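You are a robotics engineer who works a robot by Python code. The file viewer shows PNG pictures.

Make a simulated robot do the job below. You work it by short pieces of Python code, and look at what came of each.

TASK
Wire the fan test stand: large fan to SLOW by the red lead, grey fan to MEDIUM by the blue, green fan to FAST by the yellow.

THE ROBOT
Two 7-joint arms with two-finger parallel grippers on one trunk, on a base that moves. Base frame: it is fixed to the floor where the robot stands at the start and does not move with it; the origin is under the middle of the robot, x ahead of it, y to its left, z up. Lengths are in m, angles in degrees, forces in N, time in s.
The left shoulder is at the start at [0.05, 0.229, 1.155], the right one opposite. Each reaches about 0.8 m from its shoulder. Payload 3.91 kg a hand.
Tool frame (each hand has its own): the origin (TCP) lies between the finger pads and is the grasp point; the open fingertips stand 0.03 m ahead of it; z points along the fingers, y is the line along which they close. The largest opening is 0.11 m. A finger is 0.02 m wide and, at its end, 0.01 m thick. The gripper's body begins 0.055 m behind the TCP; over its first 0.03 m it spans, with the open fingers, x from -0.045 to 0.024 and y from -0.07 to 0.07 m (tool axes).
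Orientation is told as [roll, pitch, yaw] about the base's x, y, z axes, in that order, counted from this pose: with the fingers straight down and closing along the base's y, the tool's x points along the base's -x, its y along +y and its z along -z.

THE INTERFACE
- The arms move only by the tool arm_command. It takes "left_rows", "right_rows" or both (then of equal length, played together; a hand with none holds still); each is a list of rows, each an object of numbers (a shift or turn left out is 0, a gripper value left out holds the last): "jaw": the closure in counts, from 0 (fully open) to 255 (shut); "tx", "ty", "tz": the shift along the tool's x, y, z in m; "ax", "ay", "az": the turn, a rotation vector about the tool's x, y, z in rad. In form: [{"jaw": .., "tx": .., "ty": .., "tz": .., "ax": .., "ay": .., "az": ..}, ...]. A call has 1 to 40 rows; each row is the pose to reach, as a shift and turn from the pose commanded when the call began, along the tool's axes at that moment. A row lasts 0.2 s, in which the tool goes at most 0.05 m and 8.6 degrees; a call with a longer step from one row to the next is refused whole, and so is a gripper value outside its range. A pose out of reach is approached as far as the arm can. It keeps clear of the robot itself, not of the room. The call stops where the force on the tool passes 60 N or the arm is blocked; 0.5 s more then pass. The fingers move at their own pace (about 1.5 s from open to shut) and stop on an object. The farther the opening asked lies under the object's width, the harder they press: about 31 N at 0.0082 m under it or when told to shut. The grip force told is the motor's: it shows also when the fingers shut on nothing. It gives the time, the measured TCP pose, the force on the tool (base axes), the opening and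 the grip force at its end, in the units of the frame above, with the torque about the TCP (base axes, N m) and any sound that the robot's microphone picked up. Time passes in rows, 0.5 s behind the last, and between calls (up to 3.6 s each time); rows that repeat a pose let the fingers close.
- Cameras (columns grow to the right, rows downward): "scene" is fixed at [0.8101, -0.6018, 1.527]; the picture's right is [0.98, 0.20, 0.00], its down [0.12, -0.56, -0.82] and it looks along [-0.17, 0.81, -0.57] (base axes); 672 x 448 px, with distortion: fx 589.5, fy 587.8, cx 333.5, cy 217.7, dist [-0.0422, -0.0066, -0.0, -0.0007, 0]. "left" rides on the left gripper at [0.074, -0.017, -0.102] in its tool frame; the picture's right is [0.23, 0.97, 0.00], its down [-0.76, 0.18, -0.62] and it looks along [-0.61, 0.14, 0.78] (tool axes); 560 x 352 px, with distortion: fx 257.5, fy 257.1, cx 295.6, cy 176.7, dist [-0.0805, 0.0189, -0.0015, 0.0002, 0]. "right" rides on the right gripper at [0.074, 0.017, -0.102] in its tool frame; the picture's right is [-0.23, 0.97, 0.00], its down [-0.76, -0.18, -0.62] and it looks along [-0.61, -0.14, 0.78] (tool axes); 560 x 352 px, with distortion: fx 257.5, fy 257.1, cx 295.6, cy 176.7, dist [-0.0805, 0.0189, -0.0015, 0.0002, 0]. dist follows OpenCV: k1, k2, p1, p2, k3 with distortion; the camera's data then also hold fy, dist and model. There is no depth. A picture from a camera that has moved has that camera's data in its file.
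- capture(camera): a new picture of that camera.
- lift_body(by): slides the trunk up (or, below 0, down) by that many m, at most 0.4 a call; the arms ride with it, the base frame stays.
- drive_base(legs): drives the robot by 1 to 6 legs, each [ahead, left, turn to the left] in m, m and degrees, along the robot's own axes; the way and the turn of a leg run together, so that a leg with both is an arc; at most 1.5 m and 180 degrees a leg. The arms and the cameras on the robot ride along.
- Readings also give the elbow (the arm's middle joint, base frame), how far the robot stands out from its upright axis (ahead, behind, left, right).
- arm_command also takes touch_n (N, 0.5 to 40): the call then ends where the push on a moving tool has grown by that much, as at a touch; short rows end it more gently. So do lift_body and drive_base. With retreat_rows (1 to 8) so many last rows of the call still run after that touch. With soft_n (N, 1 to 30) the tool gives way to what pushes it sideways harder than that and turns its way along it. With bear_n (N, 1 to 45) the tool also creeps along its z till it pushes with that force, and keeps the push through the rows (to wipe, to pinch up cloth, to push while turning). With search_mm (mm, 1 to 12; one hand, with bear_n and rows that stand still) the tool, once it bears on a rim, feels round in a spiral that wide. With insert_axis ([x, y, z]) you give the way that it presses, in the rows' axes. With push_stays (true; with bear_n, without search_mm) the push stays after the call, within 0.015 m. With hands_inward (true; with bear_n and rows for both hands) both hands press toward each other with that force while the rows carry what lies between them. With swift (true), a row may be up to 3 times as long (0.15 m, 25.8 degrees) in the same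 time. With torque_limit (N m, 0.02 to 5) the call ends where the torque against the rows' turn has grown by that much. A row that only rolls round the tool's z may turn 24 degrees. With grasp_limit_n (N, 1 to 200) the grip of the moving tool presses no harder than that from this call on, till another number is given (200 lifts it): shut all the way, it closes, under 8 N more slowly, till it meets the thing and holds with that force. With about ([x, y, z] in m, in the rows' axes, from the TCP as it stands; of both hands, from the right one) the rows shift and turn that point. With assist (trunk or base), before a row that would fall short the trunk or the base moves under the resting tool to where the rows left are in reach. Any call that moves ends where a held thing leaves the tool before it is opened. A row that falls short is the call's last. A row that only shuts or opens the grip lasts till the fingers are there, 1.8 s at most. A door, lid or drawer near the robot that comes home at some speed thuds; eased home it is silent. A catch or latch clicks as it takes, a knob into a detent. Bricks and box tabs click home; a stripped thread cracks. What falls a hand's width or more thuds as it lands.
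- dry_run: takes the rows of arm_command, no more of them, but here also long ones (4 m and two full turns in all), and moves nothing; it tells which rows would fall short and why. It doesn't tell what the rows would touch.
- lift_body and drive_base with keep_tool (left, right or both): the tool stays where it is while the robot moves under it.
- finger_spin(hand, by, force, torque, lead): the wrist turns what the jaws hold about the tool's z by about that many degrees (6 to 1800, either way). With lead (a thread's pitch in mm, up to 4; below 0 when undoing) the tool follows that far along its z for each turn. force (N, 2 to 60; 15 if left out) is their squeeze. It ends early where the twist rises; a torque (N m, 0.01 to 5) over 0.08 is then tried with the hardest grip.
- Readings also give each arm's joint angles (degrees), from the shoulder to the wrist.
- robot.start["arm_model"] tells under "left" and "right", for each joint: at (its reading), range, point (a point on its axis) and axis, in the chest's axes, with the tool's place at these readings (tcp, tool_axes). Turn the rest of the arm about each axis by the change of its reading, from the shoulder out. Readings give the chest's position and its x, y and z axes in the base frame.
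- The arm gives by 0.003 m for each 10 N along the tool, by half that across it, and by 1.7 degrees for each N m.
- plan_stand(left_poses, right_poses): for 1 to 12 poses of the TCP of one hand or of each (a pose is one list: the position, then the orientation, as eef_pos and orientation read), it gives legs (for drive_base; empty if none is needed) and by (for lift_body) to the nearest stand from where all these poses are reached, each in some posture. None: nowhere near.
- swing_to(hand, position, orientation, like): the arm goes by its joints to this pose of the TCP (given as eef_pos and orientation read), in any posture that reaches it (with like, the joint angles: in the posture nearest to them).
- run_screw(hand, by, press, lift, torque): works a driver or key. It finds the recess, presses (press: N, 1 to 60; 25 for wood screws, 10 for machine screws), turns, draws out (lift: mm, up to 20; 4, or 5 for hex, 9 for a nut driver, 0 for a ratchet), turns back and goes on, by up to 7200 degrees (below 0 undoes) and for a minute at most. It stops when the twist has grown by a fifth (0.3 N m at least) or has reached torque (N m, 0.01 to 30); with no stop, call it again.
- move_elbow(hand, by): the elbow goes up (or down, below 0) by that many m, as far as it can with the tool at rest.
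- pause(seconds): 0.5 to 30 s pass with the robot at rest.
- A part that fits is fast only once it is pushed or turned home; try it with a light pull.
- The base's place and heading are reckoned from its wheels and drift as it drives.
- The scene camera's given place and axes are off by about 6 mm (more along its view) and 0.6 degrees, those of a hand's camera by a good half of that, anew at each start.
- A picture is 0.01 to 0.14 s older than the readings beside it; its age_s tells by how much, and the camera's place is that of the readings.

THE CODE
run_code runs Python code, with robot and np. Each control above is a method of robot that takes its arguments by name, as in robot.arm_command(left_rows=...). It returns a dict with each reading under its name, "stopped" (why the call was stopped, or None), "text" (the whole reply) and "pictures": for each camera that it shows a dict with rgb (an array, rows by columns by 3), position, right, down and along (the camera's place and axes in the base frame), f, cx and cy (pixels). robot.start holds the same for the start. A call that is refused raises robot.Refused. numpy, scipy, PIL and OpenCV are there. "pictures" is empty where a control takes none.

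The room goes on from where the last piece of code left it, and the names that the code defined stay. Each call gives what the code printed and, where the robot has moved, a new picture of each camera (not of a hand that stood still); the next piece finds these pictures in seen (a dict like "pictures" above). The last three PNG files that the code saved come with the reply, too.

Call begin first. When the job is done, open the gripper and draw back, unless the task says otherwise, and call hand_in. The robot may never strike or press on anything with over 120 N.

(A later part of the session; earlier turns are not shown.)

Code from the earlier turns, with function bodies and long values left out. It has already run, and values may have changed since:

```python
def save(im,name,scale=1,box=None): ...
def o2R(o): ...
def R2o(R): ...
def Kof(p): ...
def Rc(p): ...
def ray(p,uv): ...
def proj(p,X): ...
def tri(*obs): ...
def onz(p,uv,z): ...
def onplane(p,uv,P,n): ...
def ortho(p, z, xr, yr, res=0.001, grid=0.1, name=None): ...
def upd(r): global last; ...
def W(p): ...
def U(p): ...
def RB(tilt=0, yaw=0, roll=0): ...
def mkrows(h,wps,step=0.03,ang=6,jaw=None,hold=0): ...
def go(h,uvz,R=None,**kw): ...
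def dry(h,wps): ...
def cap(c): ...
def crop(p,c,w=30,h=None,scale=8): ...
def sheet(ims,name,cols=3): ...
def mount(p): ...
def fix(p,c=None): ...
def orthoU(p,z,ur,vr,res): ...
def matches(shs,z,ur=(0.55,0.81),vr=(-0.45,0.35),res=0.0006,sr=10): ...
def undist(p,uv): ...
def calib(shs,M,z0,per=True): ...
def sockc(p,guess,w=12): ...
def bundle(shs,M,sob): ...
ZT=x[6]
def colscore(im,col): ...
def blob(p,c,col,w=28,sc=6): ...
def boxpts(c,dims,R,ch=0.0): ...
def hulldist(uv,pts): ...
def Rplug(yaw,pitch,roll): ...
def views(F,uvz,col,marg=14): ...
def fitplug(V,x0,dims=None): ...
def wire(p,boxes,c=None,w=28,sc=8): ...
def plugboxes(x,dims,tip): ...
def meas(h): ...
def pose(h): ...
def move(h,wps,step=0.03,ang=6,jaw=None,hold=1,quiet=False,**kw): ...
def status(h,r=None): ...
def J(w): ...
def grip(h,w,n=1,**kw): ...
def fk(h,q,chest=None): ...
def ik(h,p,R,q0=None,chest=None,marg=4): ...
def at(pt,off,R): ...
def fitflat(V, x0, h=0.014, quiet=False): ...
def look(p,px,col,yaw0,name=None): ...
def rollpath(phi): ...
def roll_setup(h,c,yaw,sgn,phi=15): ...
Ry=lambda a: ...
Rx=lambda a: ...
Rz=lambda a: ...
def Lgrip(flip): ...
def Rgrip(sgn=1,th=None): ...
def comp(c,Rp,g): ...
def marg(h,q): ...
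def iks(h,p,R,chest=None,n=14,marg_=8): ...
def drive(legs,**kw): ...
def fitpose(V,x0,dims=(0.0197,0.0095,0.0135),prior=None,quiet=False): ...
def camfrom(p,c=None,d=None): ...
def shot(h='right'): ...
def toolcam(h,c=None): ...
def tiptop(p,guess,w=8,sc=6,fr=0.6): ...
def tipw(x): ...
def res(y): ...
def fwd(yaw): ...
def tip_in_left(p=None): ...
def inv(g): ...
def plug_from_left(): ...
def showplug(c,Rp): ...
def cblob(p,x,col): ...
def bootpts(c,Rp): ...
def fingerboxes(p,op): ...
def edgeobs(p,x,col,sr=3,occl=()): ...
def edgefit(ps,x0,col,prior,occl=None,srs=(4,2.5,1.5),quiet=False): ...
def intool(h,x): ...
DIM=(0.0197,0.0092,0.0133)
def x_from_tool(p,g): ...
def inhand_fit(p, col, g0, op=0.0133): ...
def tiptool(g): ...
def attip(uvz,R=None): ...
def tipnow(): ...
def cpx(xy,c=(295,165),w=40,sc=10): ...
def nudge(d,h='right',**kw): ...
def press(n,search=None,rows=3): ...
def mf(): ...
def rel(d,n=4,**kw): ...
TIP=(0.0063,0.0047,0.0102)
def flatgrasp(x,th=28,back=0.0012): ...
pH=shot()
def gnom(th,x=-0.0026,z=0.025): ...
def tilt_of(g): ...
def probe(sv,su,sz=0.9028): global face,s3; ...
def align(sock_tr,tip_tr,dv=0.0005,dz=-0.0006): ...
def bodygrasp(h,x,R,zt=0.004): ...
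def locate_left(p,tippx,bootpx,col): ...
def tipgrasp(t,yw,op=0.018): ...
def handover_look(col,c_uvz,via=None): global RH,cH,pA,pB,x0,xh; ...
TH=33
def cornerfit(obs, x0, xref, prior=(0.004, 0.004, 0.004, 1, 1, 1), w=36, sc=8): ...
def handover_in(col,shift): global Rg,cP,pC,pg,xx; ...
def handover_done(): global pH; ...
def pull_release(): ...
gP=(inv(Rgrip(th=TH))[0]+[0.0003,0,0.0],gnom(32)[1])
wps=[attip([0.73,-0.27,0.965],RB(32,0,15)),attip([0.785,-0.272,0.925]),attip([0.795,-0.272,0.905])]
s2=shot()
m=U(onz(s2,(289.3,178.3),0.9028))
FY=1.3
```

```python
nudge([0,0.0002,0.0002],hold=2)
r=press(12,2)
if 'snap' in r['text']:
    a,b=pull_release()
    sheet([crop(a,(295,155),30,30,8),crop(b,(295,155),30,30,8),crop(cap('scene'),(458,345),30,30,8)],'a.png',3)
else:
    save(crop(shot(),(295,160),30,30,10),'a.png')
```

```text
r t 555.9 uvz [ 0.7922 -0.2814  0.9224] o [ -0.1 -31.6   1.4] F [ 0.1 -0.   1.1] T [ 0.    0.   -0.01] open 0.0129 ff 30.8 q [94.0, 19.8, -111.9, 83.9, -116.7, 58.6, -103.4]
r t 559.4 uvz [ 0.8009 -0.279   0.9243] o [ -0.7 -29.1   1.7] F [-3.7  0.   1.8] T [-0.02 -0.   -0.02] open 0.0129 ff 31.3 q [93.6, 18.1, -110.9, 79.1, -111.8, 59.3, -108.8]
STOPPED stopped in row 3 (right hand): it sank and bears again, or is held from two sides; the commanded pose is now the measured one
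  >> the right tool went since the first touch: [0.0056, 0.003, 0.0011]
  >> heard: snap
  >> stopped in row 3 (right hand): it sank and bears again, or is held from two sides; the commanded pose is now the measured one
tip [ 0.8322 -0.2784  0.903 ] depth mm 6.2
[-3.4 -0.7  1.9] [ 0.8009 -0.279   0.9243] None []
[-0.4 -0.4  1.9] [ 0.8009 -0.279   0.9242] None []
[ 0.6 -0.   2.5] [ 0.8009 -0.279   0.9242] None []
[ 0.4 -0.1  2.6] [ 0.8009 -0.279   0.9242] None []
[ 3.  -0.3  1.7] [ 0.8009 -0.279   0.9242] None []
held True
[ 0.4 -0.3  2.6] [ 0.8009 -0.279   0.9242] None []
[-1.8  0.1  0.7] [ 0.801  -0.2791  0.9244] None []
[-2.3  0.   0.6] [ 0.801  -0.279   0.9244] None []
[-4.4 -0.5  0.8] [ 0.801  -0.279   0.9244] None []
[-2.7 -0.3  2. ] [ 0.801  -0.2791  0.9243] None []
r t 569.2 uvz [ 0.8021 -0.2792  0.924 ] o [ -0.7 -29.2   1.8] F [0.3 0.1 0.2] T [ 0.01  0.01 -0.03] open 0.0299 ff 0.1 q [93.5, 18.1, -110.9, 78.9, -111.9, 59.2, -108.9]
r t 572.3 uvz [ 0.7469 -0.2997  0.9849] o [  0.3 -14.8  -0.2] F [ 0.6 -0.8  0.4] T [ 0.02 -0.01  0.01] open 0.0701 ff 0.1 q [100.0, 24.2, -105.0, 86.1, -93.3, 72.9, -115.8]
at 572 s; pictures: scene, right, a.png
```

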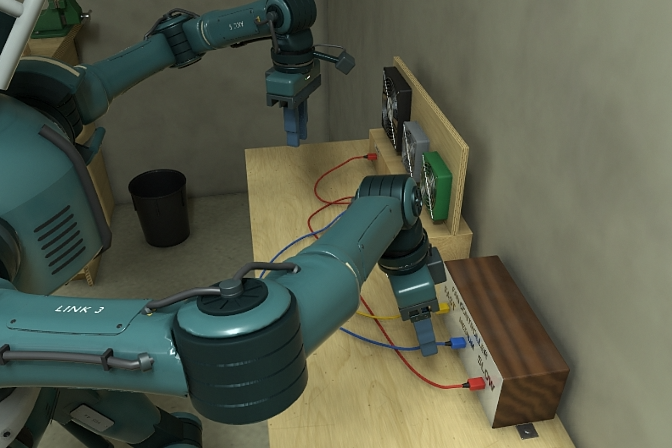

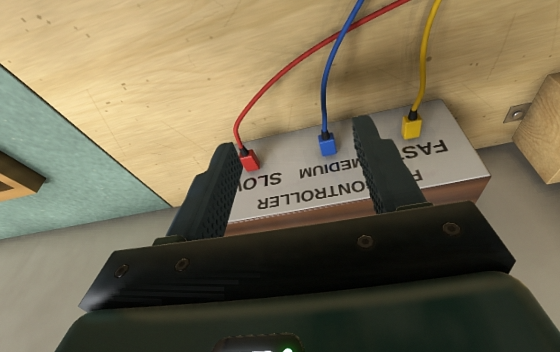

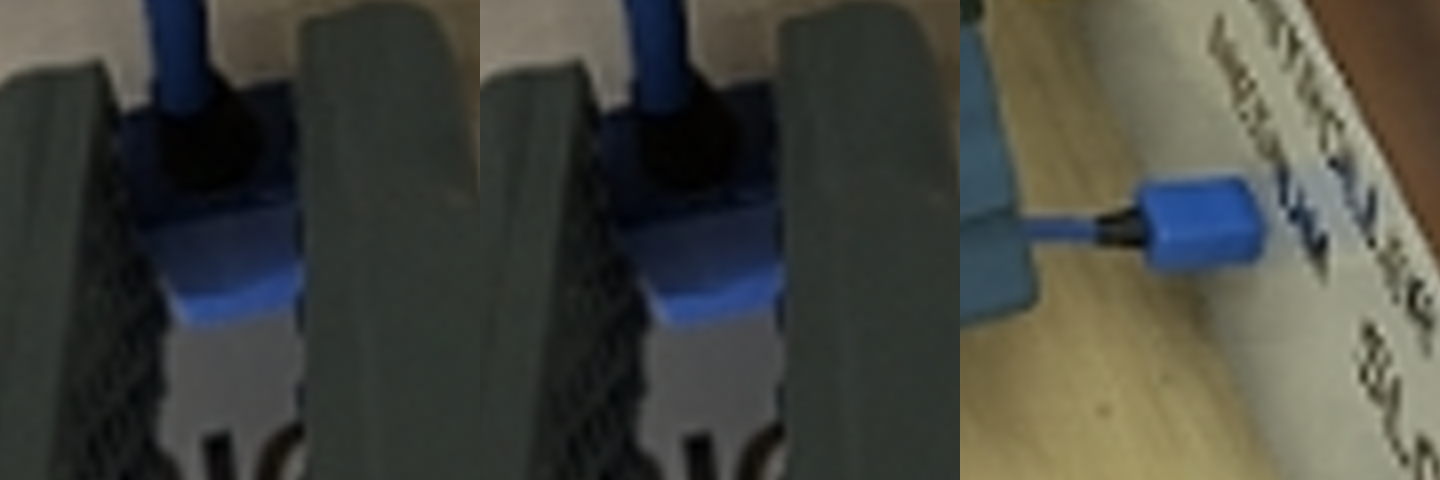

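```python
go('right',[0.66,-0.30,1.06],RB(20,0),jaw=0,quiet=True)
go('left',[0.58,0.10,1.15],RB(0,130),jaw=0,hold=5,quiet=True)
drive([[-0.15,0.25,0]])
go('right',[0.56,0.02,1.06],RB(28,0));pa=shot()
go('right',[0.45,-0.15,1.14],RB(10,0),quiet=True)
drive([[-0.12,0,0]])
r=upd(robot.pause(seconds=5));status('right',r);status('left')
sc_=cap('scene')
save(np.rot90(pa['rgb'],2).copy(),'a.png',2)
sheet([crop(sc_,c,22,16,10) for c in [(372,157),(389,193),(404,230),(441,309),(458,344),(476,384)]],'b.png',3)
save(sc_,'c.png',2,(220,40,600,448))
```

```text
stopped None base [0.0373 0.0284 0.    ] 22.6 chest [0.0386 0.0302 1.1715]
r t 579.7 uvz [0.5586 0.0207 1.0586] o [ -0.1 -28.1  -0.1] F [-0.2 -0.2  0.7] T [ 0.01 -0.   -0.02] open 0.1101 ff 0.0 q [109.0, 17.4, -103.0, 96.0, -100.7, 76.3, -97.6]
stopped None base [-0.0809  0.0217  0.    ] 22.6 chest [-0.0822  0.0269  1.1711]
r t 588.3 uvz [ 0.3306 -0.1531  1.1382] o [ -0.1 -10.1   0. ] F [-0.5 -0.5 -0.7] T [0.06 0.01 0.01] open 0.1101 ff 0.1 q [119.9, 50.3, -95.2, 115.4, -74.4, 93.9, -113.3]
l t 588.3 uvz [0.3013 0.3459 1.151 ] o [  0.   -0.1 130.5] F [-0.1  0.3  0. ] T [-0.03  0.   -0.05] open 0.11 ff 0.1 q [109.8, 64.4, -81.9, 108.3, -72.9, 111.7, -3.4]
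at 588 s; pictures: scene, right, left, a.png, b.png, c.png
```

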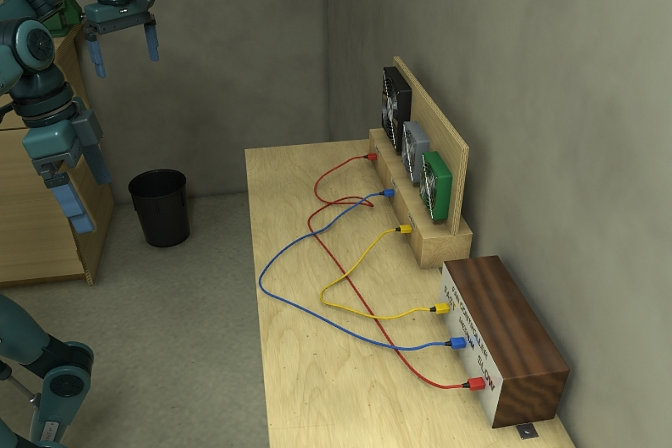

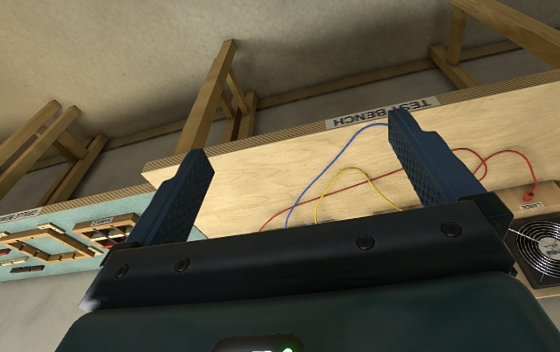

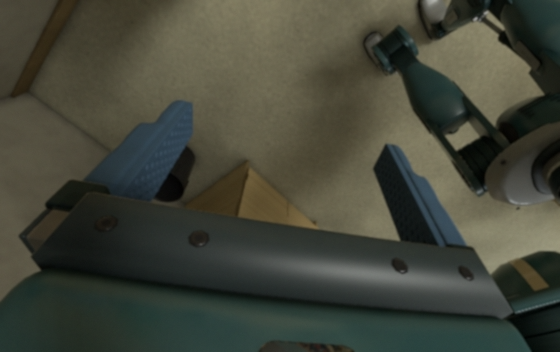

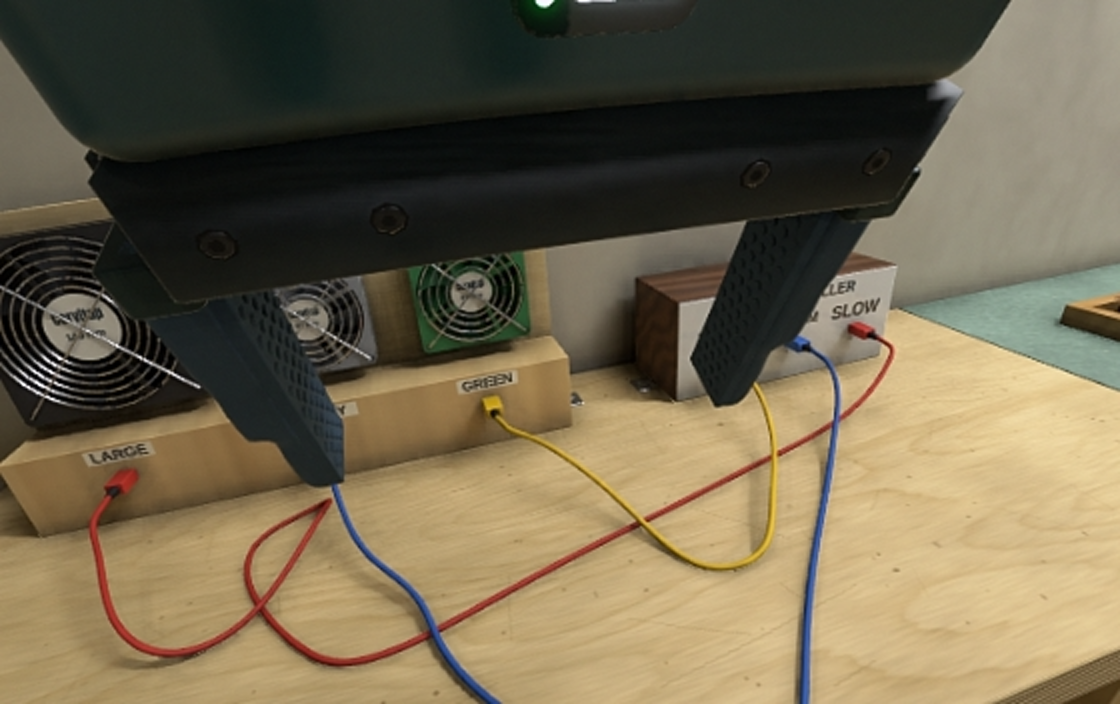

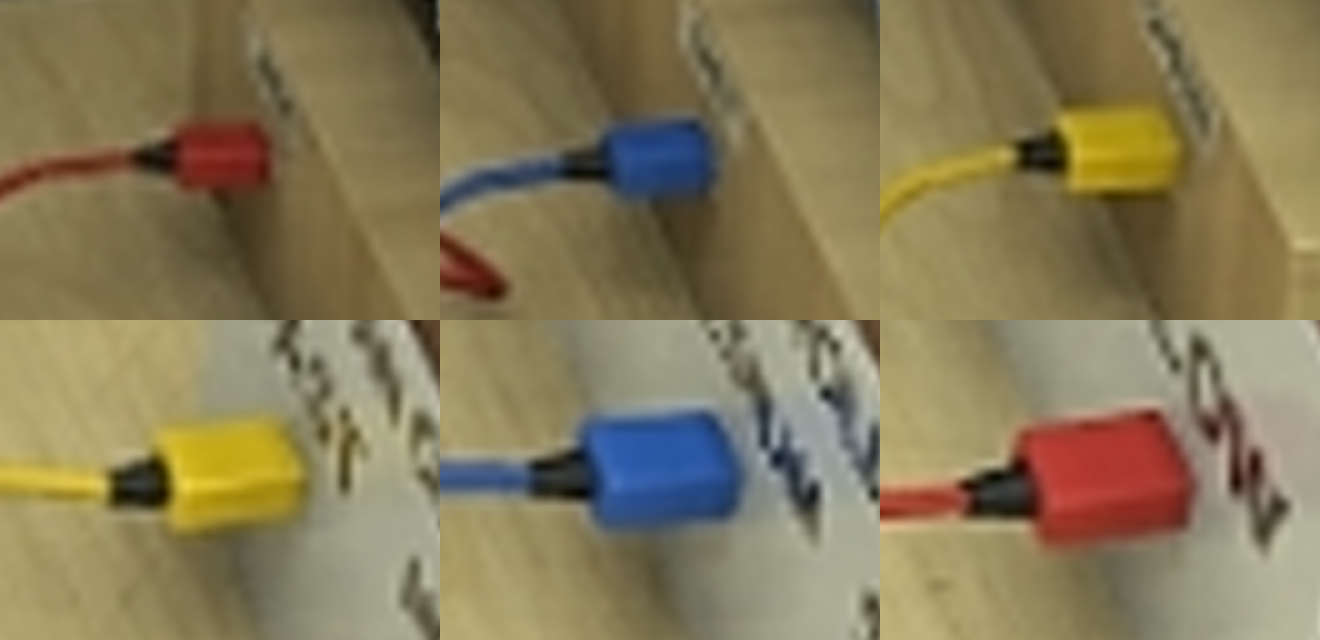

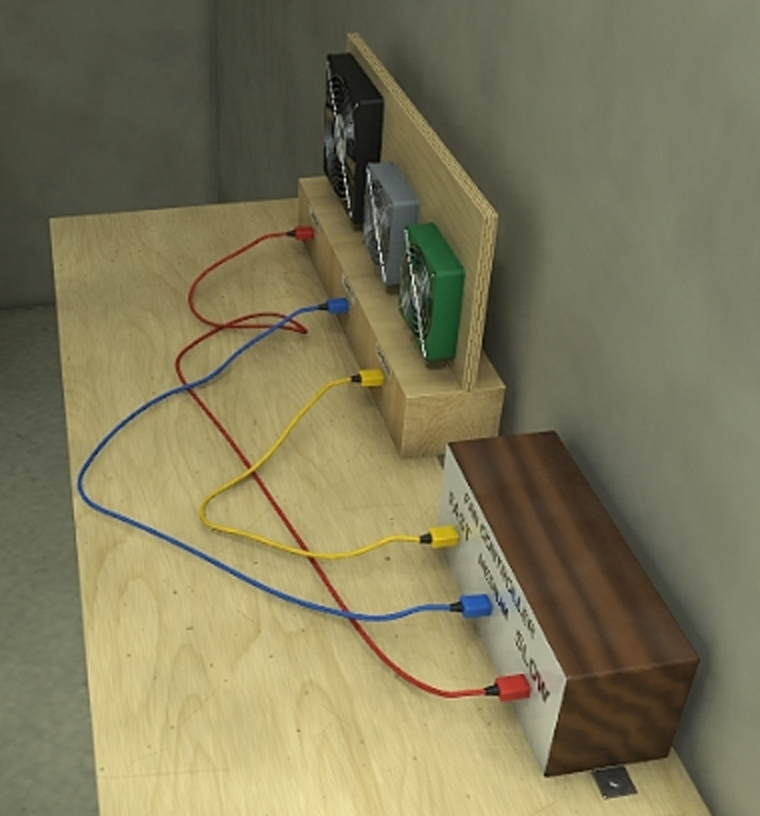

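Request:
hand_in()

```text
Handed in.
```

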